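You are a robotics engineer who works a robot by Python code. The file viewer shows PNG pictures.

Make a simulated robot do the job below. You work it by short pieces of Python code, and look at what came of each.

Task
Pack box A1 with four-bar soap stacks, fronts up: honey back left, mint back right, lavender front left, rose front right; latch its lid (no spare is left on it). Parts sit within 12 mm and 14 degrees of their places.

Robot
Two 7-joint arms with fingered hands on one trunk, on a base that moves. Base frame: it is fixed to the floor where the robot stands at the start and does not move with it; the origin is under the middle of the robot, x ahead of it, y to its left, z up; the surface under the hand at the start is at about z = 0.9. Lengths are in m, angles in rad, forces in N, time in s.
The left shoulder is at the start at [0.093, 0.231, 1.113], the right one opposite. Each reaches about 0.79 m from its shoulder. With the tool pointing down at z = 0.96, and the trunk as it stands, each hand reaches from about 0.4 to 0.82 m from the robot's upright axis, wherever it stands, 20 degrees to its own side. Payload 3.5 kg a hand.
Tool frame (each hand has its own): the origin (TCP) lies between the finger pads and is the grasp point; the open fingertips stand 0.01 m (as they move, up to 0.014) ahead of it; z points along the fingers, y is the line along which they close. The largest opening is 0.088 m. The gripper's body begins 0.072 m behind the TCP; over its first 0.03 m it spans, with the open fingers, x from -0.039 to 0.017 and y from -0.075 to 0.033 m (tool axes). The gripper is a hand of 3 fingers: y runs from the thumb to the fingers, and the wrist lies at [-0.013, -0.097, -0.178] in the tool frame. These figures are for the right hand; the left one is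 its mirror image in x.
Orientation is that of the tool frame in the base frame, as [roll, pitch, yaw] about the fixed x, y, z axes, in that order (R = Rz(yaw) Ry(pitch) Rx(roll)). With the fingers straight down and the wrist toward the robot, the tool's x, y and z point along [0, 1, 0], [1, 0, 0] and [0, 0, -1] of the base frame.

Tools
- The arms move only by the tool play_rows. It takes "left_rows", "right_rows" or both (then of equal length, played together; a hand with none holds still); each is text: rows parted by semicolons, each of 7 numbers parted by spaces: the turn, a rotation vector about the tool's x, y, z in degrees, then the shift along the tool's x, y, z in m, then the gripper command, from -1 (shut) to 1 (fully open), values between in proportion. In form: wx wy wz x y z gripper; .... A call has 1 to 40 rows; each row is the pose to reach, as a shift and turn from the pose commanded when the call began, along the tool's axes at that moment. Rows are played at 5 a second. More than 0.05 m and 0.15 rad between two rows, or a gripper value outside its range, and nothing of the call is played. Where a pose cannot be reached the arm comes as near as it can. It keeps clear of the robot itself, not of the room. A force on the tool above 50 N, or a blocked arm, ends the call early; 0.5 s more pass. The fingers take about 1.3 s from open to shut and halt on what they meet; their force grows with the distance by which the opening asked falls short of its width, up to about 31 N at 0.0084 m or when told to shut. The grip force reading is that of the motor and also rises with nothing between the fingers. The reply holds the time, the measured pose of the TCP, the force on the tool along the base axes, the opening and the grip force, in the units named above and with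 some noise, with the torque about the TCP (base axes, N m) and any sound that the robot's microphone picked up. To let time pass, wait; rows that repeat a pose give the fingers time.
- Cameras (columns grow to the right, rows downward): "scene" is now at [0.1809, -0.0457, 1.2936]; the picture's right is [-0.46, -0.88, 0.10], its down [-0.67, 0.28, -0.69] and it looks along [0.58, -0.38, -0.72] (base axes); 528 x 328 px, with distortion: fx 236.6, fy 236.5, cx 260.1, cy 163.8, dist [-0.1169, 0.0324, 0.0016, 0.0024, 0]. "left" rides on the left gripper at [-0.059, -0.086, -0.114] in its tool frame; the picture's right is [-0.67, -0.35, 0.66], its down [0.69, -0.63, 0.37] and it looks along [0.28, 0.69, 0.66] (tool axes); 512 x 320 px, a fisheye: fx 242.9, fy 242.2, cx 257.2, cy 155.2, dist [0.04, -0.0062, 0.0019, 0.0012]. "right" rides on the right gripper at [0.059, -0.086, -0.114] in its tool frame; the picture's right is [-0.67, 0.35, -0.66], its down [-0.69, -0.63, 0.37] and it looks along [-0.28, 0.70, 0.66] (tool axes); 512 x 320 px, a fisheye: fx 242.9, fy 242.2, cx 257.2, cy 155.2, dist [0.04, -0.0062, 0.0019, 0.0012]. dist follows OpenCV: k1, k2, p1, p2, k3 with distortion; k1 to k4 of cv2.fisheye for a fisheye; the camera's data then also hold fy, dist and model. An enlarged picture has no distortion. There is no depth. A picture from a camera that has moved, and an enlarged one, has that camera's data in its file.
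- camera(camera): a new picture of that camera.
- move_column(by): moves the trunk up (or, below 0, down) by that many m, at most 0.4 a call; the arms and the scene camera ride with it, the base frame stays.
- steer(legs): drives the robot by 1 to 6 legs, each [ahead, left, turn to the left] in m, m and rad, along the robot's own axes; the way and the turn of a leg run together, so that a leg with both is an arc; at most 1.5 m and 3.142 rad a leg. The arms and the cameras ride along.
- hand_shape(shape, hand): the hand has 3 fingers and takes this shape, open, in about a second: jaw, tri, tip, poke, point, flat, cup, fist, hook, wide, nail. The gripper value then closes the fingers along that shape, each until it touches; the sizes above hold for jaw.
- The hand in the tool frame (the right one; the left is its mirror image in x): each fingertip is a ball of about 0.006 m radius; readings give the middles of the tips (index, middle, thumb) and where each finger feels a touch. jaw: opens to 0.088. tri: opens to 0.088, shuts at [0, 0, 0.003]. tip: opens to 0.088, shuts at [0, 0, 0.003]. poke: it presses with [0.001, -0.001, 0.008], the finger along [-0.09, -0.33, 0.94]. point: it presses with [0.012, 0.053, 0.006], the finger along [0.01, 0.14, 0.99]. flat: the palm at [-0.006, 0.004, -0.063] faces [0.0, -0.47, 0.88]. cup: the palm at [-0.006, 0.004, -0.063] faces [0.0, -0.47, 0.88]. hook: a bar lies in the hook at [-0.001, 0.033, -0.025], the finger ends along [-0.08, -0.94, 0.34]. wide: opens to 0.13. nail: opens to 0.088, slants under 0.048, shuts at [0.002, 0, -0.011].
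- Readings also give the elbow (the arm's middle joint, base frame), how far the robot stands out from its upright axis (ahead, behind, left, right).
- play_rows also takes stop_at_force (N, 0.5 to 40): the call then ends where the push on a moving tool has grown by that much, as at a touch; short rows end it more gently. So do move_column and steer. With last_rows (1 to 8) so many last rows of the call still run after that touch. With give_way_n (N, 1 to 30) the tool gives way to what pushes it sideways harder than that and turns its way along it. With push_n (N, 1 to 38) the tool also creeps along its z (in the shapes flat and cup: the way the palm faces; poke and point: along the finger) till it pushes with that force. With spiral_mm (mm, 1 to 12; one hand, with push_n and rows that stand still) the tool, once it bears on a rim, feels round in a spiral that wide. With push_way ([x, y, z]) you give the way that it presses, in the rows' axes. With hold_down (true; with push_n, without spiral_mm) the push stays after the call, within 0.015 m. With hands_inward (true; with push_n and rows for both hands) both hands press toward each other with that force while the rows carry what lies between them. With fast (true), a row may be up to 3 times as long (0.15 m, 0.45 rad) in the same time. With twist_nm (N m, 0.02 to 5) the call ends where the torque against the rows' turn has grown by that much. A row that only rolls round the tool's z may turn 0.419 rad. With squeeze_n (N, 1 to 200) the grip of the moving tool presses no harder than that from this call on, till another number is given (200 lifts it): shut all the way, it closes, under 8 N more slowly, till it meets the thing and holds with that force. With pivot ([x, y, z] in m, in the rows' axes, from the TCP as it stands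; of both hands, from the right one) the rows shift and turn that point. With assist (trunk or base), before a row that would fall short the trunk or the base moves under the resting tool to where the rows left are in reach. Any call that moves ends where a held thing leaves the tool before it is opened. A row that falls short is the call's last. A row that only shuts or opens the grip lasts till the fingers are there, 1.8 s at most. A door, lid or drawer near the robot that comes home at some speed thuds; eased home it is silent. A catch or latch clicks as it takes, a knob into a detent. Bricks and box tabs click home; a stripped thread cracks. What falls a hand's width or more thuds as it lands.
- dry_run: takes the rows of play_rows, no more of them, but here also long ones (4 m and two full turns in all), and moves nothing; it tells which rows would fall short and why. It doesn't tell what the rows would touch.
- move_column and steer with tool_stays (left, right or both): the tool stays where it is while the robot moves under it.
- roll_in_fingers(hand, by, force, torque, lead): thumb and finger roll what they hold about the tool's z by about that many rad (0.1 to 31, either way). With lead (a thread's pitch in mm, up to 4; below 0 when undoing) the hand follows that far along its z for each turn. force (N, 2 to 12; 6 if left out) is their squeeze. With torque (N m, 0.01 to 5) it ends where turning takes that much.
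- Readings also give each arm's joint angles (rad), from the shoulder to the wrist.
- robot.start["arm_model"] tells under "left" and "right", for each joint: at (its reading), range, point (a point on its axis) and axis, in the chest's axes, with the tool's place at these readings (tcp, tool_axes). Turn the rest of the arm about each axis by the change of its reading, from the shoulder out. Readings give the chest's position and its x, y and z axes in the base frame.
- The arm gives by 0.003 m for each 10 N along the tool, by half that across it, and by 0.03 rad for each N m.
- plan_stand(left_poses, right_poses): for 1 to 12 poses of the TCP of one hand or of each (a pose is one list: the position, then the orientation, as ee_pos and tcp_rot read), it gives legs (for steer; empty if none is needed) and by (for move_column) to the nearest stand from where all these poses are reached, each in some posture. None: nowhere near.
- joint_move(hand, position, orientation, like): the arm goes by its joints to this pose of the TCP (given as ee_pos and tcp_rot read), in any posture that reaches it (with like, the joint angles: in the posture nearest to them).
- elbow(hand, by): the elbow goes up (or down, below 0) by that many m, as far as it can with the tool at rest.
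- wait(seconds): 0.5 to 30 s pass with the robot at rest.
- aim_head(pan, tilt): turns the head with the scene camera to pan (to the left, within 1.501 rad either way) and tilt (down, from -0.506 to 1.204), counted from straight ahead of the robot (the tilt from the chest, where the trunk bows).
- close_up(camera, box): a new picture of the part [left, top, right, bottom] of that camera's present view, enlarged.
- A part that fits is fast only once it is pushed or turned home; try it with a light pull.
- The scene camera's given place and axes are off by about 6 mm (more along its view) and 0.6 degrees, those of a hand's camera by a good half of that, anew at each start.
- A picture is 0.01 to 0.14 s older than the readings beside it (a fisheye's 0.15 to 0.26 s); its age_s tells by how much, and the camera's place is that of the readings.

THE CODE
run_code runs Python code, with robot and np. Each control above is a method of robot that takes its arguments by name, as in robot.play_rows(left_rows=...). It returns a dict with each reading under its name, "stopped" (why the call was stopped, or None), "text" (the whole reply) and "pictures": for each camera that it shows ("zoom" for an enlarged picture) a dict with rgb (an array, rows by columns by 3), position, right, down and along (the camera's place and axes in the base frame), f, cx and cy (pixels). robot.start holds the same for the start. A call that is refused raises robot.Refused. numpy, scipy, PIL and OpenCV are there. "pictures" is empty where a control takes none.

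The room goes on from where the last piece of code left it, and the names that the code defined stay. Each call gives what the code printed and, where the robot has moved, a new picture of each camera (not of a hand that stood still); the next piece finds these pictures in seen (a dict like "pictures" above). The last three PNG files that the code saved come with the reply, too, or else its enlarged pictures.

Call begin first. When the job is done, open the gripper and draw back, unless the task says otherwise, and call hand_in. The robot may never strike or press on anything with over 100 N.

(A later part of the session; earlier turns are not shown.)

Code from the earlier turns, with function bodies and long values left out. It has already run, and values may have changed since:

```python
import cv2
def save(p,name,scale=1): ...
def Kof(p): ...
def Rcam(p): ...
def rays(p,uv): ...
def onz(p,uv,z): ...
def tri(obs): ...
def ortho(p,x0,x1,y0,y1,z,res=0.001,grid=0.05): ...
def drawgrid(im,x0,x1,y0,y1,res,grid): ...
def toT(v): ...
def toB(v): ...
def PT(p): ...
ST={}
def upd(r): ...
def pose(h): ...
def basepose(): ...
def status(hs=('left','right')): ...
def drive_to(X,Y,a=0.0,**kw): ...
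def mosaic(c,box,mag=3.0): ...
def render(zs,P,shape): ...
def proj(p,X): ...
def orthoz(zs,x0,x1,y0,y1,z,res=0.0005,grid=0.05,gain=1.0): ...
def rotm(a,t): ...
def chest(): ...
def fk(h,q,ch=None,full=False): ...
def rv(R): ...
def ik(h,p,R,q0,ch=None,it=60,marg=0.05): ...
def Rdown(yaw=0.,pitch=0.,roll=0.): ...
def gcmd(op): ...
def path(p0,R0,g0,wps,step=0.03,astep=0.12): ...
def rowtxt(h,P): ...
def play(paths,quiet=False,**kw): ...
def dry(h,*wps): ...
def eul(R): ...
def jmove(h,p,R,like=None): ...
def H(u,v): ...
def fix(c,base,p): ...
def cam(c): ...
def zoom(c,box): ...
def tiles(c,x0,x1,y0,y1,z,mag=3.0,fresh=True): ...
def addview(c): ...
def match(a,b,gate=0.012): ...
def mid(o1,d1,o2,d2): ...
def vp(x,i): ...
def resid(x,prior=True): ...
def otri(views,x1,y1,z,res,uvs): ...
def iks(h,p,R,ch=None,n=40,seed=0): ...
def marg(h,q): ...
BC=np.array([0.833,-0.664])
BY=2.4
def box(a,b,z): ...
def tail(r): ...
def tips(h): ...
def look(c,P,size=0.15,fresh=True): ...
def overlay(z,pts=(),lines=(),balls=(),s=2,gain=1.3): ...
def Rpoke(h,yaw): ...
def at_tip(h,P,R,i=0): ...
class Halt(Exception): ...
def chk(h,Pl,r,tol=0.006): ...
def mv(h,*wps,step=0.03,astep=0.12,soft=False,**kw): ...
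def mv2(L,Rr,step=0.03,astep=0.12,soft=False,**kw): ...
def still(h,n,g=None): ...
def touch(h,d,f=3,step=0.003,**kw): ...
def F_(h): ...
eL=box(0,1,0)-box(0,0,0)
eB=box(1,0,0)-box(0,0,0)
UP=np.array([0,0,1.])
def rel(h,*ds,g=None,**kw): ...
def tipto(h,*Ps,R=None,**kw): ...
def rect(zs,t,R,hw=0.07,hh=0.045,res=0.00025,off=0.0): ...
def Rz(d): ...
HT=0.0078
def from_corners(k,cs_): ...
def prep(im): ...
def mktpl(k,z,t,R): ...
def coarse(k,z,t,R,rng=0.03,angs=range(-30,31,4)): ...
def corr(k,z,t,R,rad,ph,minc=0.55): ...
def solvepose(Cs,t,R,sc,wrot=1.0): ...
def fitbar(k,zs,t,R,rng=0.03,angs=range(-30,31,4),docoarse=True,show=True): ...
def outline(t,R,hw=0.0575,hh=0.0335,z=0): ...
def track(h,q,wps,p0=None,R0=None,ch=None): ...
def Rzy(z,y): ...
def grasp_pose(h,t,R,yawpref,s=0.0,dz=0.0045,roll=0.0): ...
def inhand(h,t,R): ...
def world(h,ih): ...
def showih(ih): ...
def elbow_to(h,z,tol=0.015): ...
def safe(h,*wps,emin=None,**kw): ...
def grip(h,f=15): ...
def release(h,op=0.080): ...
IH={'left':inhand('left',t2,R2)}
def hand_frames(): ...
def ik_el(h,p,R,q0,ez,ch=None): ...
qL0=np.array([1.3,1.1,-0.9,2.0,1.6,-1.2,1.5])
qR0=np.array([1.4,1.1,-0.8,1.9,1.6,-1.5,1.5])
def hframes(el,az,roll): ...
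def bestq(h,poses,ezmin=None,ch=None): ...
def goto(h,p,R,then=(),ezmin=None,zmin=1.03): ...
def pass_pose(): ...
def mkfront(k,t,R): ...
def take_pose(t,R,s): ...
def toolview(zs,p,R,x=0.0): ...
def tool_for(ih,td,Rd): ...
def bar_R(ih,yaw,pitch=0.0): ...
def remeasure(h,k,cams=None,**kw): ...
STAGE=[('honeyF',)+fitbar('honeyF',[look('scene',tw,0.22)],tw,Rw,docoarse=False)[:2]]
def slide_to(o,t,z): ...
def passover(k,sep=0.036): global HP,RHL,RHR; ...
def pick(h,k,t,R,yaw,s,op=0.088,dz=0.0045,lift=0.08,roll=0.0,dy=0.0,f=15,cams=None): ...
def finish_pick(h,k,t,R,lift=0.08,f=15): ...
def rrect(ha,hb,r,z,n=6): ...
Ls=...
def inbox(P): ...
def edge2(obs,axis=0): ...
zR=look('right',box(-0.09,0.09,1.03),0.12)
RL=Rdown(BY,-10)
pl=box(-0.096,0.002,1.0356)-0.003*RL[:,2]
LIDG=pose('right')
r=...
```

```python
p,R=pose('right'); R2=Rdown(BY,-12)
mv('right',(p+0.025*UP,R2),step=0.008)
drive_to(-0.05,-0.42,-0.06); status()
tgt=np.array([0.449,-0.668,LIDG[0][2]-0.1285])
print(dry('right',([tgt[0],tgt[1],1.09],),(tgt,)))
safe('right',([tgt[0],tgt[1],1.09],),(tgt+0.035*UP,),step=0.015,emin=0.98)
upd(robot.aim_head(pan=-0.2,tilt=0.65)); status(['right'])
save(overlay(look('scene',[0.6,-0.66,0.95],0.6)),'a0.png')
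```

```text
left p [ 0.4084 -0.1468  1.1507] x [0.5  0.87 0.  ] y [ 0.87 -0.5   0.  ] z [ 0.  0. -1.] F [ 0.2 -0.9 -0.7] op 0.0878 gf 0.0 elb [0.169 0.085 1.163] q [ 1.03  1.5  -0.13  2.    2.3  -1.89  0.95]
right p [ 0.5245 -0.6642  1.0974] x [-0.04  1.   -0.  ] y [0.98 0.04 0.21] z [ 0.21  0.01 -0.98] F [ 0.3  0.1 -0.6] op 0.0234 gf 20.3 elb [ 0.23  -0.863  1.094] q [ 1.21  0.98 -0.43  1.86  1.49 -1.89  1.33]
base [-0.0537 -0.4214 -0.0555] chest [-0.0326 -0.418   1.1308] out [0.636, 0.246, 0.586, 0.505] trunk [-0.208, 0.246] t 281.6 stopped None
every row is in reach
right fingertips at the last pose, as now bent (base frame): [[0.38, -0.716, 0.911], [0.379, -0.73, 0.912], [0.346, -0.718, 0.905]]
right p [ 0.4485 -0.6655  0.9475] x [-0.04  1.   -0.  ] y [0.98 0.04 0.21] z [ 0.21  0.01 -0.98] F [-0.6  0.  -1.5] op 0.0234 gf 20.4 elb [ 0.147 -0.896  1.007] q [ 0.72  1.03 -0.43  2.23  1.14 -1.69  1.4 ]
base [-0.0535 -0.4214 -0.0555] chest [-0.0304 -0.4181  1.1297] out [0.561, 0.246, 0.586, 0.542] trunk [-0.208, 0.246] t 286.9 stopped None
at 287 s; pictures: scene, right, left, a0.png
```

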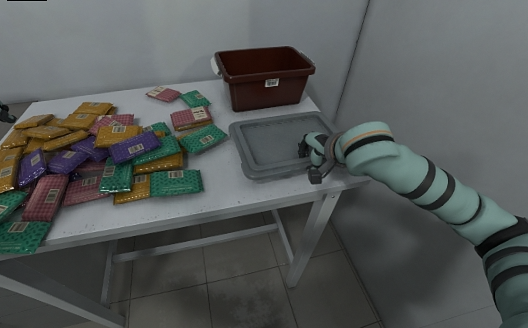

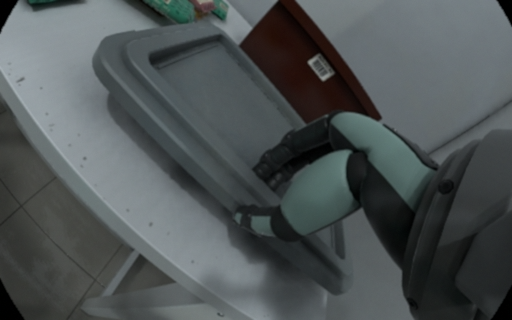

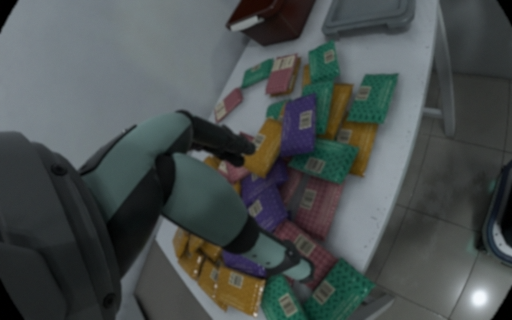

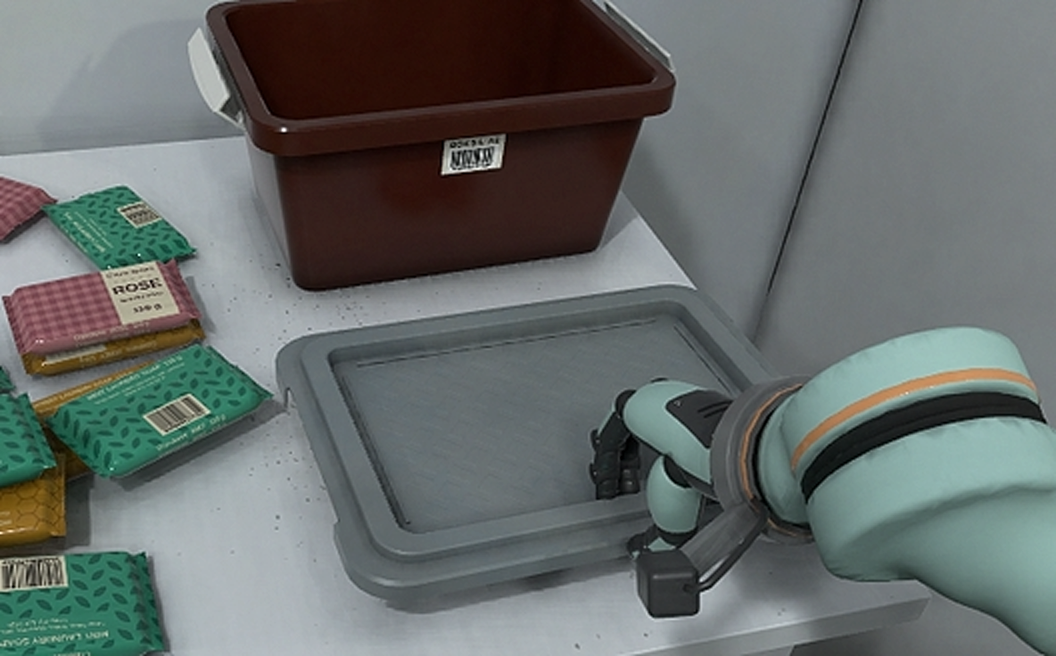

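```python
mv('right',(tgt+0.012*UP,Rdown(BY,-10)),step=0.008)
mv('right',(tgt-0.006*UP,),step=0.003,stop_at_force=3,soft=True,quiet=True); print(pose('right')[0]-tgt,F_('right'))
LIDP=pose('right')
release('right',0.046); rel('right',0.005*UP,0.015*UP,0.04*UP,0.07*UP,0.11*UP,0.15*UP,0.19*UP)
goto('right',[0.50,-0.66,1.15],Rdown(5))
drive_to(0.16,-0.43,-0.06)
goto('right',box(0.02,-0.03,1.12),Rdown(BY)); mv('right',(None,None,1.0)); status()
upd(robot.aim_head(pan=-0.3,tilt=0.6))
br,zr=tiles('right',0.70,0.97,-0.84,-0.49,1.0,mag=2.2)
def boxview(zs,z,res=0.0004,gain=1.6,gam=1.0,ha=0.13,hb=0.18):
    a=np.arange(ha,-ha,-res); b=np.arange(hb,-hb,-res); A,B=np.meshgrid(a,b,indexing='ij')
    P=box(0,0,z)+A.reshape(-1,1)*eB+B.reshape(-1,1)*eL
    im=(255*(render(zs,P,A.shape)/255.*gain).clip(0,1)**gam).astype(np.uint8)
    return drawgrid(im,-ha,ha,-hb,hb,res,0.02)
save(boxview(zr,1.036,gam=0.7),'a0.png'); save(boxview(zr,0.901,gain=2.5,gam=0.7),'a1.png'); print(inbox(br['position']))
```

```text
[0.0012 0.0014 0.0032] [0.0471 0.4096 0.6   ]
left p [ 0.6294 -0.1586  1.1489] x [ 0.51  0.86 -0.  ] y [ 0.86 -0.51 -0.  ] z [-0. -0. -1.] F [ 0.6 -0.2 -0.5] op 0.0878 gf 0.1 elb [0.388 0.076 1.165] q [ 1.01  1.49 -0.13  2.    2.28 -1.88  0.95]
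right p [ 0.854  -0.6933  1.1203] x [-0.04  1.   -0.  ] y [ 1.    0.04 -0.  ] z [-0. -0. -1.] F [ 0.7  0.4 -0.8] op 0.0812 gf 0.1 elb [ 0.52  -0.749  1.142] q [ 1.56  0.57 -0.23  0.92  1.26 -1.95  0.79]
base [ 0.165  -0.4284 -0.0625] chest [ 0.1852 -0.4281  1.133 ] out [0.773, 0.248, 0.587, 0.368] trunk [-0.21, 0.245] t 304.5 stopped None
[-0.0721  0.0328  1.2339]
at 306 s; pictures: scene, right, left, a0.png, a1.png
```

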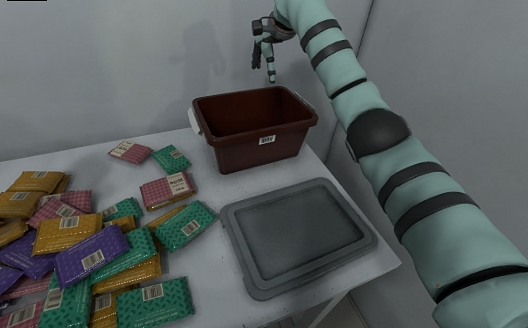

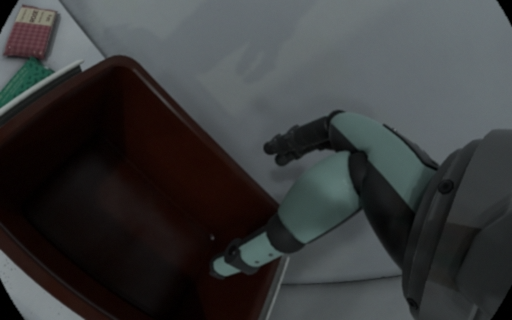

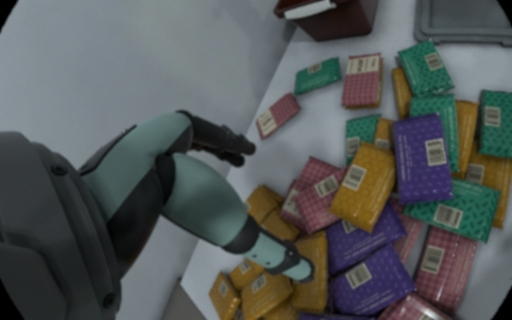

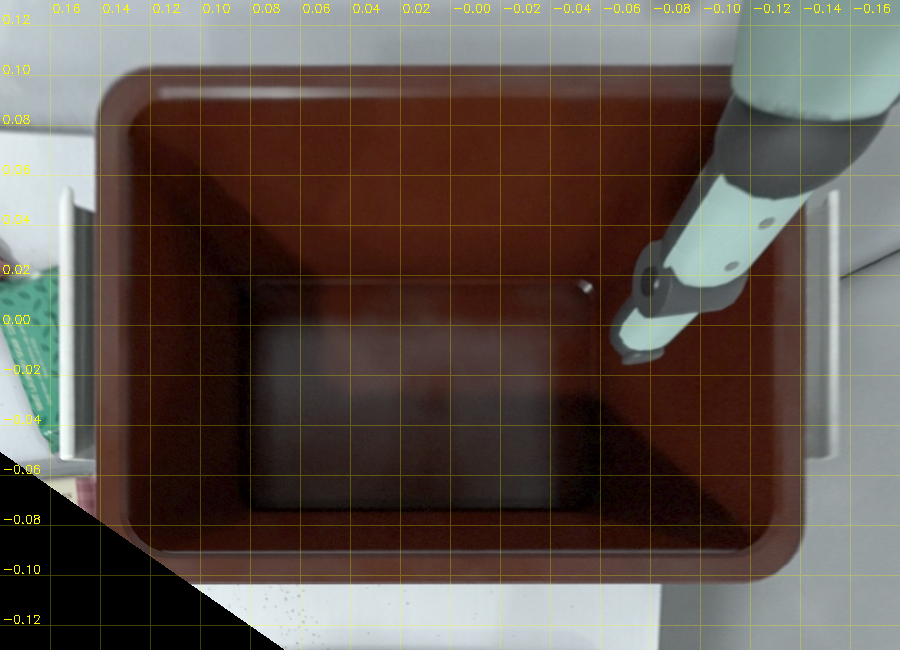

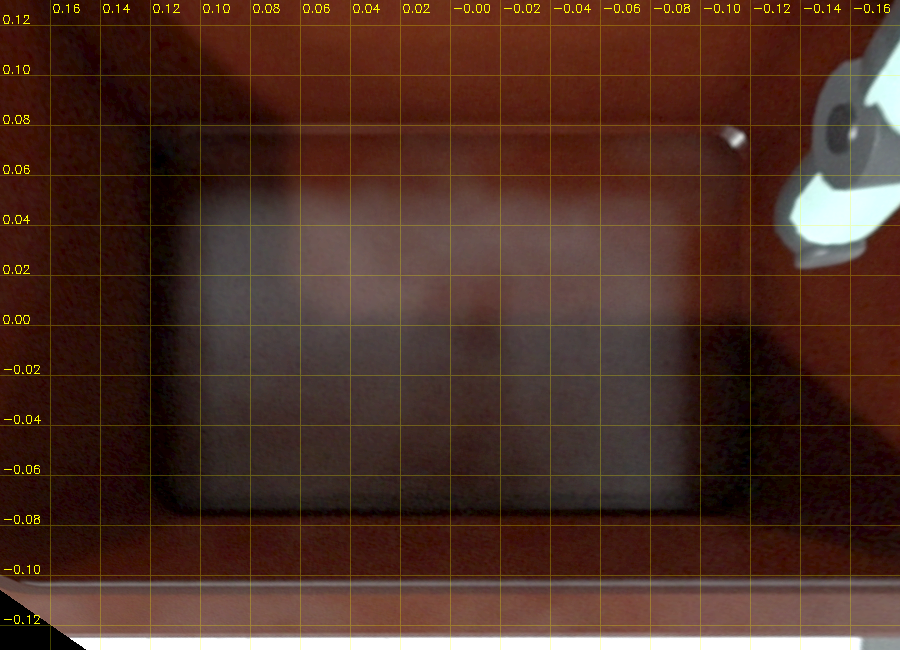

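```python
BOXREF=boxview(zr,1.036,gam=0.7,res=0.0005)
res=[]; hd=np.degrees(basepose()[2])
for Hp in([0.70,-0.46,1.20],[0.66,-0.46,1.28],[0.72,-0.46,1.28]):
  for el in(-40,-20,0,20,40):
    for az in(-25,0,25):
      for roll in(-120,-100,-80,-60,60,80,100,120):
        A_,_=hframes(el,hd+az,roll); _,B_=hframes(el,hd+az,roll+180); best=[]
        for h,Rr_,q0,ezs in(('left',A_,qL0,(1.06,1.14,1.24)),('right',B_,qR0,(1.0,1.08,1.16,1.24))):
            b=(-9,None,None)
            for ez in ezs:
                q,ok,e=ik_el(h,np.array(Hp),Rr_,q0,ez); m=min(marg(h,q),-q[5]-0.25)
                if ok and m>b[0] and e[1]>-1.0: b=(m,q,e)
            best.append(b)
            if b[0]<0: break
        if len(best)==2: res.append((min(best[0][0],best[1][0]),Hp,el,az,roll,best))
res.sort(key=lambda r:-r[0])
for r_ in res[:10]:
    if r_[0]>-1: print(round(r_[0],2),r_[1:5],'L',r_[5][0][1].round(1),r_[5][0][2].round(2),'R',r_[5][1][1].round(1),r_[5][1][2].round(2))
for a,b,pt in[(-0.035,-0.057,30),(-0.035,0.043,30),(0.03,-0.057,0),(0.03,0.043,0)]:
    R=Rdown(BY,pt); print(a,b,bestq('right',[(box(a,b,1.10),R),(box(a,b,0.925),R)],1.14))
```

```text
0.43 ([0.7, -0.46, 1.2], -40, 0, 100) L [ 1.3  0.5 -0.2  1.3  2.4 -1.5 -0.4] [ 0.55 -0.16  1.06] R [ 1.   0.6 -0.3  1.7  2.2 -1.   2.5] [ 0.46 -0.8   1.  ]
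0.42 ([0.66, -0.46, 1.28], -20, 25, 120) L [ 1.2  0.7 -0.3  1.8  2.2 -0.8 -0.7] [ 0.53 -0.09  1.06] R [ 1.4  0.5 -0.2  1.5  2.4 -1.7  2.6] [ 0.51 -0.76  1.08]
0.35 ([0.7, -0.46, 1.2], 20, -25, -60) L [ 1.3  0.6 -0.4  1.4  2.5 -1.5  2.3] [ 0.54 -0.12  1.06] R [ 1.1  0.5 -0.2  1.7  2.2 -1.  -0.9] [ 0.47 -0.77  1.  ]
0.35 ([0.7, -0.46, 1.2], 20, 0, -80) L [ 1.4  1.  -0.9  1.7  2.5 -0.9  2.5] [ 0.52 -0.04  1.14] R [ 1.2  0.3 -0.   1.4  2.5 -1.4 -0.6] [ 0.49 -0.71  1.  ]
0.33 ([0.7, -0.46, 1.2], -40, 25, 120) L [ 1.3  0.6 -0.3  1.6  2.2 -1.2 -0.5] [ 0.54 -0.11  1.06] R [ 1.1  0.4 -0.2  1.4  2.5 -1.4  2.2] [ 0.48 -0.75  1.  ]
0.32 ([0.72, -0.46, 1.28], -40, 0, 100) L [ 1.6  0.5 -0.2  1.   2.5 -1.6 -0.4] [ 0.56 -0.17  1.14] R [ 1.3  0.7 -0.5  1.5  2.4 -0.9  2.5] [ 0.49 -0.8   1.08]
0.3 ([0.66, -0.46, 1.28], 0, -25, -60) L [ 1.5  0.6 -0.3  1.4  2.5 -2.   2.7] [ 0.56 -0.14  1.14] R [ 1.1  0.5 -0.2  1.8  2.4 -0.6 -1.3] [ 0.47 -0.78  1.  ]
0.3 ([0.72, -0.46, 1.28], 40, -25, -60) L [ 1.3  0.5 -0.2  1.2  2.6 -1.4  2.3] [ 0.55 -0.16  1.06] R [ 1.6  0.8 -0.5  1.4  2.4 -1.1 -0.7] [ 0.5  -0.79  1.16]
0.27 ([0.7, -0.46, 1.2], 40, 0, -80) L [ 1.2  0.8 -0.7  1.7  2.6 -0.7  2.2] [ 0.51 -0.05  1.06] R [ 1.3  0.6 -0.3  1.3  2.6 -1.4 -0.5] [ 0.51 -0.77  1.08]
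0.26 ([0.66, -0.46, 1.28], 20, -25, -60) L [ 1.3  0.4  0.   1.5  2.3 -1.9  2.7] [ 0.55 -0.18  1.06] R [ 1.3  0.8 -0.4  1.8  2.3 -0.7 -0.8] [ 0.48 -0.82  1.08]
-0.035 -0.057 (-9, None, None)
-0.035 0.043 (-9, None, None)
0.03 -0.057 (np.float64(0.6323655469903562), array([ 1.8729,  0.8838, -1.4426,  0.838 ,  1.9992, -1.2842,  0.6393]), array([ 0.4911, -0.7911,  1.2299]))
0.03 0.043 (np.float64(0.5988340540429844), array([ 1.8972,  0.7501, -1.3839,  0.9235,  1.87  , -1.3532,  0.9089]), array([ 0.5065, -0.7531,  1.2299]))
at 306 s; pictures: none, as the robot has not moved
```

```python
print(fk('right',ST['right_joint angles'],None,True)[2])
for a,b in[(-0.035,-0.057),(-0.035,0.043)]:
  for z_,pt in[(1.10,15),(1.10,30),(1.0,30),(0.925,30)]:
    for ez in (1.15,1.2):
        q,ok,e=ik_el('right',box(a,b,z_),Rdown(BY,pt),[1.8,0.8,-1.3,0.9,1.9,-1.4,0.7],ez); print(b,z_,pt,ez,ok,q.round(2),e.round(2))
```

```text
[[ 0.2103 -0.6017  1.1283]
 [ 0.2289 -0.6645  1.1437]
 [ 0.3141 -0.6936  1.1358]
 [ 0.52   -0.7471  1.1416]
 [ 0.6074 -0.7455  1.1811]
 [ 0.7563 -0.7083  1.3004]
 [ 0.7894 -0.707   1.2565]]
-0.057 1.1 15 1.15 True [ 1.55  0.69 -0.39  0.93  1.67 -2.24  0.99] [ 0.51 -0.78  1.15]
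-0.057 1.1 15 1.2 True [ 1.72  0.89 -0.98  0.93  1.98 -1.89  0.9 ] [ 0.49 -0.8   1.2 ]
-0.057 1.1 30 1.15 False [ 1.69  0.4   0.31  0.57  1.06 -2.57  0.89] [ 0.53 -0.7   1.17]
-0.057 1.1 30 1.2 False [ 1.79  0.43  0.31  0.34  0.89 -2.37  0.73] [ 0.52 -0.7   1.21]
-0.057 1.0 30 1.15 True [ 1.61  0.58 -0.64  0.49  1.71 -2.08  0.75] [ 0.52 -0.74  1.15]
-0.057 1.0 30 1.2 True [ 1.86  0.66 -1.84  0.5   2.62 -1.69  0.56] [ 0.52 -0.74  1.2 ]
-0.057 0.925 30 1.15 True [ 1.66  0.66 -1.53  0.54  2.28 -1.61  0.59] [ 0.52 -0.75  1.15]
-0.057 0.925 30 1.2 False [ 1.94  0.47 -2.87  0.59  3.52 -1.3   0.19] [ 0.53 -0.7   1.2 ]
0.043 1.1 15 1.15 True [ 1.6   0.56 -0.49  1.    1.7  -2.28  1.23] [ 0.52 -0.74  1.15]
0.043 1.1 15 1.2 True [ 1.76  0.74 -0.98  1.01  1.95 -1.94  1.14] [ 0.51 -0.76  1.2 ]
0.043 1.1 30 1.15 False [ 1.73  0.23  0.3   0.6   1.09 -2.64  1.11] [ 0.53 -0.65  1.17]
0.043 1.1 30 1.2 False [ 1.83  0.26  0.29  0.37  0.94 -2.42  0.93] [ 0.53 -0.65  1.2 ]
0.043 1.0 30 1.15 True [ 1.65  0.5  -0.85  0.63  1.88 -2.06  1.  ] [ 0.53 -0.71  1.15]
0.043 1.0 30 1.2 True [ 1.86  0.57 -1.64  0.64  2.43 -1.71  0.84] [ 0.52 -0.71  1.2 ]
0.043 0.925 30 1.15 True [ 1.69  0.55 -1.46  0.67  2.19 -1.63  0.84] [ 0.53 -0.72  1.15]
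0.043 0.925 30 1.2 True [ 1.94  0.46 -2.36  0.67  2.96 -1.31  0.55] [ 0.53 -0.68  1.2 ]
at 306 s; pictures: none, as the robot has not moved
```

```python
mv('right',([0.70,-0.68,1.16],))
drive_to(0.168,-0.43,0.16); status()
for a,b,pt in[(-0.035,-0.057,30),(-0.035,0.043,30),(0.03,-0.057,0),(0.03,0.043,0)]:
    R=Rdown(BY,pt); print(a,b,bestq('right',[(box(a+0.03,b,1.10),Rdown(BY,pt/2)),(box(a+0.02,b,1.03),R),(box(a,b,0.925),R)],1.12))
upd(robot.aim_head(pan=-0.3,tilt=0.62))
```

```text
left p [ 0.5602 -0.0644  1.1489] x [0.3  0.95 0.  ] y [ 0.95 -0.3  -0.  ] z [-0.  0. -1.] F [ 0.2  0.1 -0.6] op 0.0878 gf 0.1 elb [0.277 0.113 1.165] q [ 1.02  1.49 -0.13  2.    2.29 -1.88  0.95]
right p [ 0.7468 -0.558   1.1578] x [-0.26  0.96 -0.  ] y [ 0.96  0.26 -0.  ] z [-0. -0. -1.] F [0.3 0.5 0.1] op 0.0813 gf 0.0 elb [ 0.554 -0.773  1.134] q [ 1.4   0.94 -0.35  1.73  2.   -2.44  1.59]
base [ 0.167  -0.4275  0.1605] chest [ 0.1873 -0.4233  1.133 ] out [0.618, 0.265, 0.587, 0.481] trunk [-0.211, 0.244] t 312.1 stopped None
-0.035 -0.057 (0.6497032194836159, array([ 1.6543,  1.2398, -1.0842,  1.095 ,  2.0774, -1.8295,  0.9242]), array([ 0.5218, -0.8171,  1.21  ]))
-0.035 0.043 (np.float64(0.6282090314615436), array([ 1.7034,  1.0938, -1.0862,  1.1862,  2.0432, -1.884 ,  1.183 ]), array([ 0.5454, -0.7786,  1.21  ]))
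0.03 -0.057 (np.float64(0.736384666784033), array([ 1.6813,  1.2025, -1.1917,  1.0169,  1.8601, -1.4045,  0.7369]), array([ 0.529 , -0.8066,  1.2099]))
0.03 0.043 (np.float64(0.7204989209162517), array([ 1.8755,  1.093 , -1.4873,  1.116 ,  1.8867, -1.3264,  0.9718]), array([ 0.5424, -0.7672,  1.2399]))
at 313 s; pictures: scene, right, left
```

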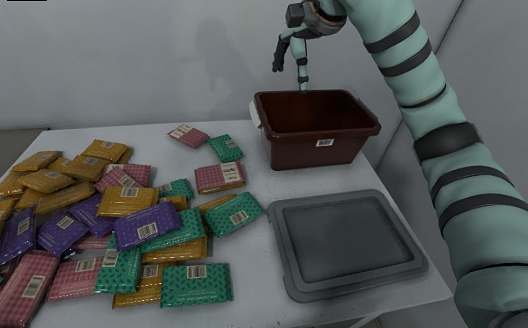

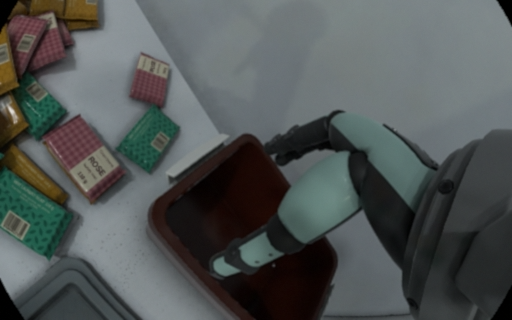

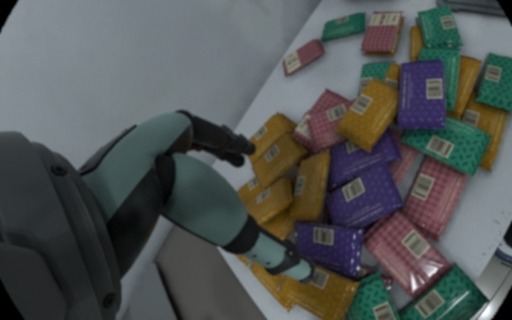

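```python
ZF=0.9015; ZRIM=1.036; TB=0.0156
def hand_spheres(opened=False):
    dt,df=(-6.5,2) if opened else (0,0)
    S=[('thumb',0,-36+dt,3,7.5),('thumb',0,-39.5+dt,-12,8),('thumb',0,-37+dt*0.6,-42,9.5),('thumb',0,-29+dt*0.3,-60,14),
       ('fing',5,41+df,3,7),('fing',5,42+df,-6,6.5),('fing',5,40+df,-27,7),('fing',-9,41+df,3,7),('fing',-9,46+df,-7,6.5),('fing',-9,49+df,-31,7),
       ('palm',0,26,-66,8),('palm',-8,0,-80,22),('cam',62,-92,-121,16),('cam',66,-100,-129,17),('cam',40,-80,-118,8),('wrist',-13,-97,-178,50)]
    W=np.array([-13,-97,-178.]); ax=np.array([0,.602,.799]); e1=np.array([1,0,0.]); e2=np.cross(ax,e1)
    for s,r in((86,27),(79,33),(64,36)):
        for a in np.arange(0,6.28,0.4): S.append(('flange',*(W+s*ax+r*(np.cos(a)*e1+np.sin(a)*e2)),2))
    return [s[0] for s in S],np.array([s[1:4] for s in S])/1000,np.array([s[4] for s in S])/1000
def boxclear(P):
    out=[]
    for p in P:
        a,b,z=inbox(p); h=min(z,ZRIM)-ZF; A,B,r=0.078+0.0965*h,0.116+0.0965*h,0.016+0.03*h
        q=np.array([abs(a)-A+r,abs(b)-B+r]); d=-(np.linalg.norm(q.clip(0))+min(q.max(),0)-r); dz=z-ZRIM
        lat=d if d>0 else max(-d-0.013,0)
        out.append(np.hypot(lat,dz) if dz>0 else (d if d>-0.013 else lat))
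    return np.array(out)
def clearance(p,R,opened=False):
    n,c,r=hand_spheres(opened); d=boxclear(p+c@R.T)-r; o={}
    for k,x in zip(n,d): o[k]=min(o.get(k,9),x)
    return {k:int(round(v*1000)) for k,v in o.items()}
ihx=(np.array([0,0.0025,0.004]),np.diag([1.,-1,-1]))
for nm,a,b,z_,pt,sx in[('FR',-0.035,-0.057,ZF+0.026,30,0),('FL',-0.035,0.057,ZF+0.026,30,0.015),('BL',0.029,0.057,ZF+0.025,0,0.015),('BR',0.029,-0.057,ZF+0.025,0,0.015),('BL',0.031,0.057,ZF+0.041,-5,0.015),('BL',0.035,0.057,ZF+0.057,-10,0.015),('BL',0.037,0.057,ZF+0.073,-12,0.015)]:
    ih=(ihx[0]+[sx,0,0],ihx[1]); p,R=tool_for(ih,box(a,b,z_),bar_R(ih,BY,pt)); print(nm,pt,clearance(p,R,True))
k,t,R=STAGE[1]; pg,Rg=grasp_pose('right',t,R,10,0.002)
goto('right',pg+0.17*UP,Rg,then=[(pg,Rg)],ezmin=1.11)
pick('right',k,t,R,10,0.002,op=0.080,lift=0.06); STAGE.pop()
```

```text
FR 30 {'thumb': 2, 'fing': 44, 'palm': 39, 'cam': 44, 'wrist': 65, 'flange': 31}
FL 30 {'thumb': 2, 'fing': 50, 'palm': 57, 'cam': 37, 'wrist': 66, 'flange': 39}
BL 0 {'thumb': 54, 'fing': -1, 'palm': 27, 'cam': 12, 'wrist': 25, 'flange': 28}
BR 0 {'thumb': 39, 'fing': -1, 'palm': 25, 'cam': 12, 'wrist': 25, 'flange': 12}
BL -5 {'thumb': 56, 'fing': 2, 'palm': 33, 'cam': 12, 'wrist': 29, 'flange': 22}
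BL -10 {'thumb': 61, 'fing': 1, 'palm': 37, 'cam': 15, 'wrist': 34, 'flange': 22}
BL -12 {'thumb': 64, 'fing': 1, 'palm': 39, 'cam': 26, 'wrist': 46, 'flange': 30}
roseF: t [ 0.7315 -0.4163  0.9222] yaw -80.0 n [-0. -0.  1.] inl [36, 36] 
  at grasp, off (tool mm) [-1.5 -0.7 -0.4] [-0.3 -0.4 -0.8]  
  grip 0.0702 15.4 [[0.0049, 0.0396, 0.0051], [-0.0095, 0.0387, 0.0036], [-0.0003, -0.0368, 0.0034]] [-1.2  0.2 -0.6]
Traceback (most recent call last):
  File "code61", line 29, in <module>
    pick('right',k,t,R,10,0.002,op=0.080,lift=0.06); STAGE.pop()
    ~~~~^^^^^^^^^^^^^^^^^^^^^^^^^^^^^^^^^^^^^^^^^^^
  File "code49", line 13, in pick
    finish_pick(h,k,t,R,lift,f)
    ~~~~~~~~~~~^^^^^^^^^^^^^^^^
  File "code49", line 16, in finish_pick
    if not 0.054<ST[h+'_opening']<0.069: raise Halt('odd grip')
                                         ^^^^^^^^^^^^^^^^^^^^^^
Halt: odd grip
at 323 s; pictures: scene, right, 527_zoom.png, 529_zoom.png
```

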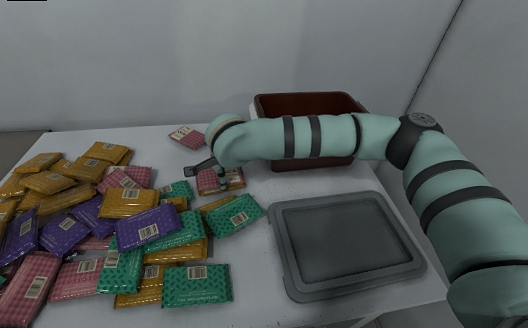

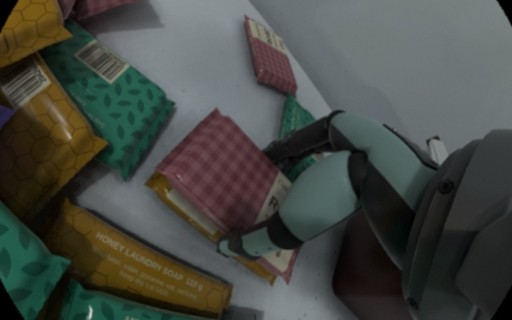

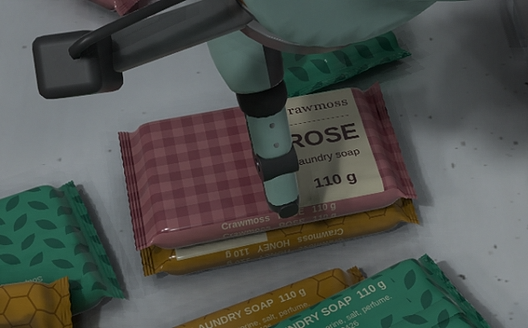

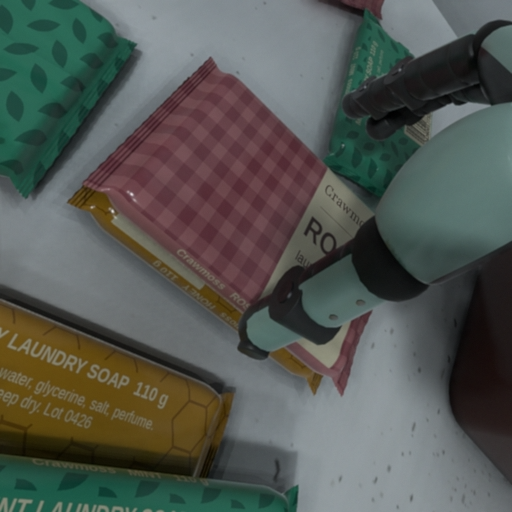

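```python
def gap(h):
    f=np.array(ST[h+'_fingertips']); return (f[0,1]+f[1,1])/2-f[2,1]-0.012
def gripok(h): return 0.060<gap(h)<0.069 and ST[h+'_grasp_force']>8
def finish_pick(h,k,t,R,lift=0.08,f=15,dogrip=True):
    if dogrip: grip(h,f)
    IH[h]=inhand(h,t,R); IH[h][0][1]=0.0025
    if not gripok(h): raise Halt('odd grip')
    r=rel(h,*[d*UP for d in np.r_[0.003,0.008,np.arange(0.015,lift+0.001,0.015)]])
    if r['stopped']: raise Halt('lift')
    remeasure(h,k,[h,'scene'])
    if not gripok(h): raise Halt('lost grip')
finish_pick('right',k,t,R,0.06,dogrip=False); STAGE.pop()
def carry_pose(a,b,z,pt): return tool_for(IH['right'],box(a,b,z),bar_R(IH['right'],BY,pt))
def enter(k,a,b,zc,pt):
    top=carry_pose(a*0.3,b*0.9,1.10,pt*0.5); midp=carry_pose(a*0.6,b*0.97,1.02,pt); low=carry_pose(a*0.85,b,zc+0.03,pt)
    goto('right',*top,then=[midp,low],ezmin=1.14,zmin=1.08)
    remeasure('right',k)
    midp=carry_pose(a*0.6,b*0.97,max(1.02,zc+0.04),pt); low=carry_pose(a*0.85,b,zc+0.03,pt)
    mv('right',midp,low,step=0.02)
    print('  clear',clearance(*pose('right')),'elbow z',ST['right_elbow'][2])
rel('right',0.03*UP,0.06*UP,0.09*UP,0.12*UP)
enter('roseF',-0.035,-0.057,ZF+0.026,30)
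remeasure('right','roseF'); print(inbox(world('right',IH['right'])[0]))
def bright(im,g=2.0,gam=0.75): return (255*(im/255.*g).clip(0,1)**gam).astype(np.uint8)
save(bright(cam('right')['rgb']),'a0.png',2)
```

```text
inliers [30, 32]   in hand: t(mm) [-0.6  2.1  4.4] u [-1.    -0.019 -0.015] v [-0.019  1.     0.009] n [ 0.015  0.009 -1.   ]
   inliers [29]   in hand: t(mm) [-3.   2.9  4.2] u [-0.999 -0.002 -0.036] v [-0.003  1.     0.011] n [ 0.036  0.011 -0.999]
  clear {'thumb': 14, 'fing': 50, 'palm': 43, 'cam': 75, 'wrist': 93, 'flange': 53} elbow z 1.1654
   inliers [27]   in hand: t(mm) [-2.3  3.   6.1] u [-1.    -0.02   0.002] v [-0.02   1.     0.006] n [-0.002  0.005 -1.   ]
[-0.0316 -0.0557  0.958 ]
at 330 s; pictures: scene, right, a0.png
```

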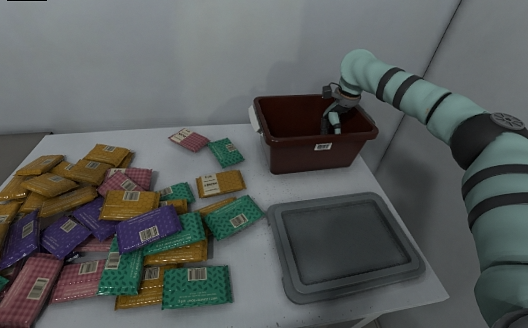

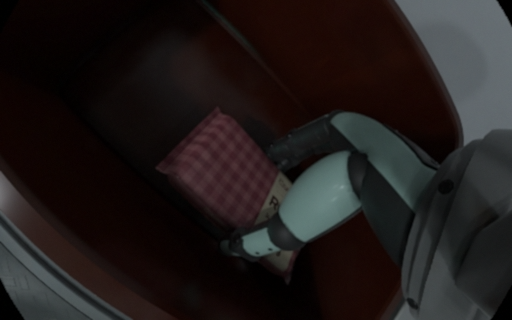

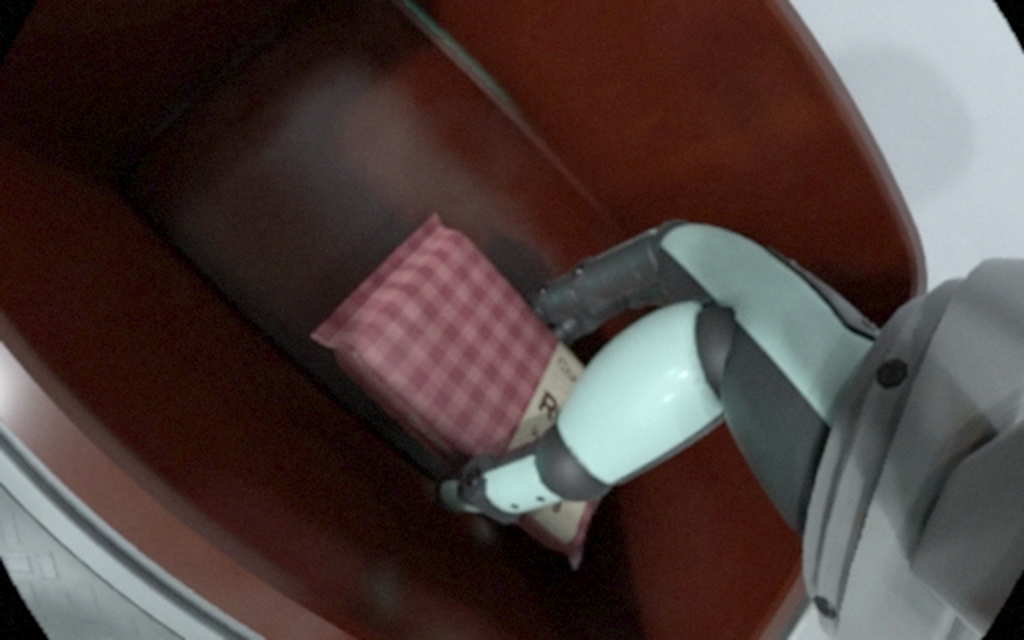

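```python
def lower_release(k,a,b,zc,pt,dip=0.006,op=0.073,hold=False):
    p,R=carry_pose(a,b,zc,pt)
    mv('right',(p+0.012*UP,R),step=0.008)
    r=mv('right',(p-dip*UP,R),step=0.003,stop_at_force=2.5,soft=True,quiet=True)
    tw,Rw=world('right',IH['right']); print('  down: bar at',(inbox(tw)-[0,0,zc]).round(4),'stopped' if r['stopped'] else 'free',F_('right').round(1),clearance(*pose('right'),True),tail(r) if 'leant' in r['text'] else '')
    if r['stopped'] and tw[2]-zc>0.007: raise Halt('stopped early')
    if r['stopped']: rel('right',0.0015*UP)
    r=release('right',op)
    d=-pose('right')[1][:,2]; 
    if pt<=0: d=UP-0.15*eB
    rel('right',0.006*d,0.015*d,0.03*d,0.03*d+0.02*UP)
    return tw,Rw
def viewpose(): return box(0.035,-0.045,1.095),Rdown(BY+5,5)
PLACED={}
def barinfo(t,R):
    x=inbox(t); yaw=np.degrees(np.arctan2(R[:,0]@eB,-R[:,0]@eL)); yaw=(yaw+90)%180-90
    return f'a {x[0]*1000:.1f} b {x[1]*1000:.1f} h {(x[2]-ZF)*1000:.1f} yaw {yaw:.1f} tilt {np.degrees(np.arccos(min(1,R[2,2]))):.1f} print {"up" if R[:,1]@eB>0 else "down"}'
def survey(new=None,ztop=None):
    p,R=pose('right')
    if p[2]<1.06: mv('right',(box(inbox(p)[0]*0.5,inbox(p)[1]*0.8,1.085),Rdown(BY,8)))
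    mv('right',viewpose()+(1.0,))
    b_,zs=tiles('right',0.70,0.97,-0.84,-0.49,1.0,mag=2.2)
    if new:
        key,k,t,Rw=new; Rf=Rz(np.degrees(np.arctan2(Rw[1,0],Rw[0,0])))
        z=look('right',t,0.17,fresh=False); t,R,inl=fitbar(k,[z],t,Rf,rng=0.018,angs=range(-15,16,3),show=False)
        print('  ',key,barinfo(t,R),inl); PLACED[key]=(k,t,R); ztop=t[2]+HT
    save(np.hstack([boxview(zs,ztop,gain=2.2,gam=0.75,ha=0.11,hb=0.15,res=0.0005),boxview(zs,1.036,gam=0.7,ha=0.11,hb=0.15,res=0.0005)]),'a0.png')
    return zs
r=robot.camera(camera='right'); print([k for k in r if k!='pictures'])
tw,Rw=lower_release('roseF',-0.035,-0.057,ZF+0.025,30)
zs=survey((('FR',1),'roseF',box(-0.039,-0.057,ZF+0.008),Rw))
```

```text
['stopped', 'text', 'taken']
  down: bar at [-0.0353 -0.0577  0.0003] stopped [-0.1  0.1 -1.9] {'thumb': 2, 'fing': 46, 'palm': 40, 'cam': 44, 'wrist': 66, 'flange': 32} 
   ('FR', 1) a -40.7 b -56.4 h 6.9 yaw 2.4 tilt 1.6 print up [47]
at 338 s; pictures: scene, right, a0.png
```

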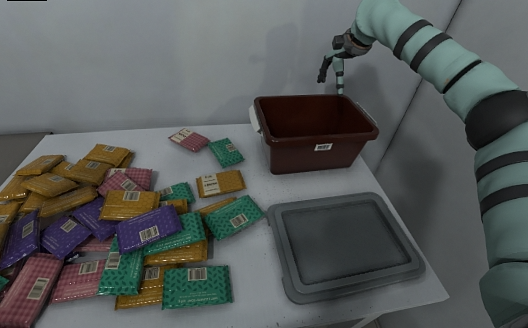

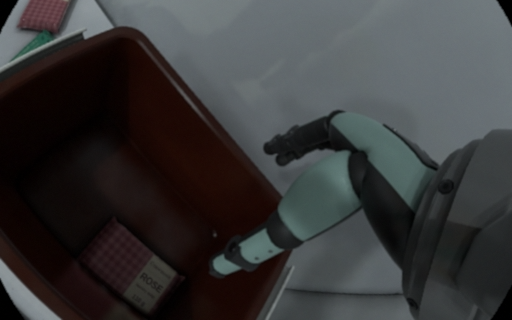

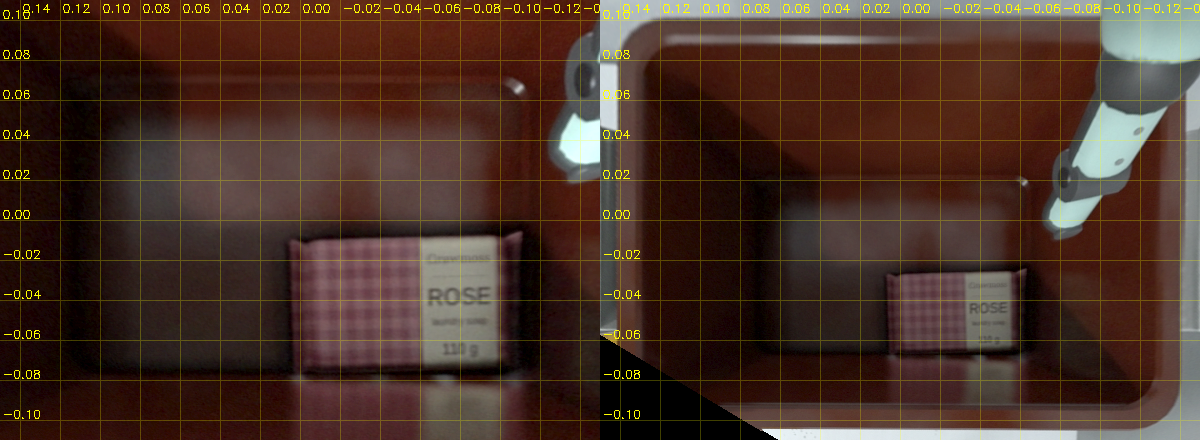

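```python
def boxcheck(zs,update=True):
    global BC,BY,eB,eL
    res=0.0004; a=np.arange(0.125,-0.125,-res); b=np.arange(0.16,-0.16,-res); A,B=np.meshgrid(a,b,indexing='ij')
    im=render(zs,box(0,0,ZRIM)+A.reshape(-1,1)*eB+B.reshape(-1,1)*eL,A.shape).astype(np.float32)
    g=cv2.GaussianBlur(im[...,1]+im[...,2],(0,0),1.5); ok=cv2.erode((im.sum(2)>0).astype(np.uint8),np.ones((11,11)))
    ga=np.gradient(g,axis=0)*ok; gb=np.gradient(g,axis=1)*ok
    def scan(gr,coord,lo,hi,sg):
        m=(coord>lo)&(coord<hi); v=sg*gr[m]; i=v.argmax(); return coord[m][i] if v[i]>4 else np.nan
    bs=np.arange(-0.09,0.091,0.006); fr=np.array([scan(ga[:,abs(b-x).argmin()],a,-0.114,-0.096,1) for x in bs]); bk=np.array([scan(ga[:,abs(b-x).argmin()],a,0.096,0.114,-1) for x in bs])
    lf=np.nanmedian([scan(gb[abs(a-x).argmin()],b,0.134,0.152,-1) for x in(0.062,0.066,0.07,0.074,0.078)])
    m=np.isfinite(fr); kf=np.polyfit(bs[m],fr[m],1); m2=m&(abs(np.polyval(kf,bs)-fr)<0.001); kf=np.polyfit(bs[m2],fr[m2],1)
    bkm=np.nanmedian(bk-kf[0]*bs); da=(kf[1]+bkm)/2; dyaw=-np.degrees(kf[0]); db=lf-0.1420+0.07*kf[0]
    print(f'   box: front {kf[1]:.4f} back {bkm:.4f} left {lf:.4f} -> shift a {da*1000:.1f} b {db*1000:.1f} yaw {dyaw:.2f} (n {m2.sum()})')
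    if update and np.isfinite([da,db,dyaw]).all() and max(abs(da),abs(db))<0.009:
        BC=box(da*0.7,db*0.7,0)[:2]; BY+=dyaw*0.7; eL=box(0,1,0)-box(0,0,0); eB=box(1,0,0)-box(0,0,0)
boxcheck(zs); print(BC,BY)
mv('right',([0.72,-0.70,1.16],Rdown(10)))
goto('left',[0.70,-0.17,1.20],Rdown(10))
upd(robot.aim_head(pan=0.3,tilt=0.8))
def heapviews():
    bs,zs=tiles('scene',0.40,0.96,-0.50,0.16,0.93,mag=2.8); bl,zl=tiles('left',0.40,0.96,-0.50,0.16,0.93,mag=2.8); return zs,zl
HS,HL=heapviews()
save(bright(orthoz(HS,0.40,0.96,-0.50,0.16,0.935,res=0.0006),1.3,0.9),'a0.png'); save(bright(orthoz(HL,0.40,0.96,-0.50,0.16,0.935,res=0.0006),1.3,0.9),'a1.png')
print(HS[0]['position'],HL[0]['position'])
```

```text
box: front -0.1044 back 0.1011 left 0.1416 -> shift a -1.6 b 0.1 yaw -0.39 (n 27)
[ 0.8318 -0.664 ] 2.1241314319740523
[ 0.3124 -0.3851  1.3337] [ 0.6273 -0.2448  1.3153]
at 346 s; pictures: scene, right, left, a0.png, a1.png
```

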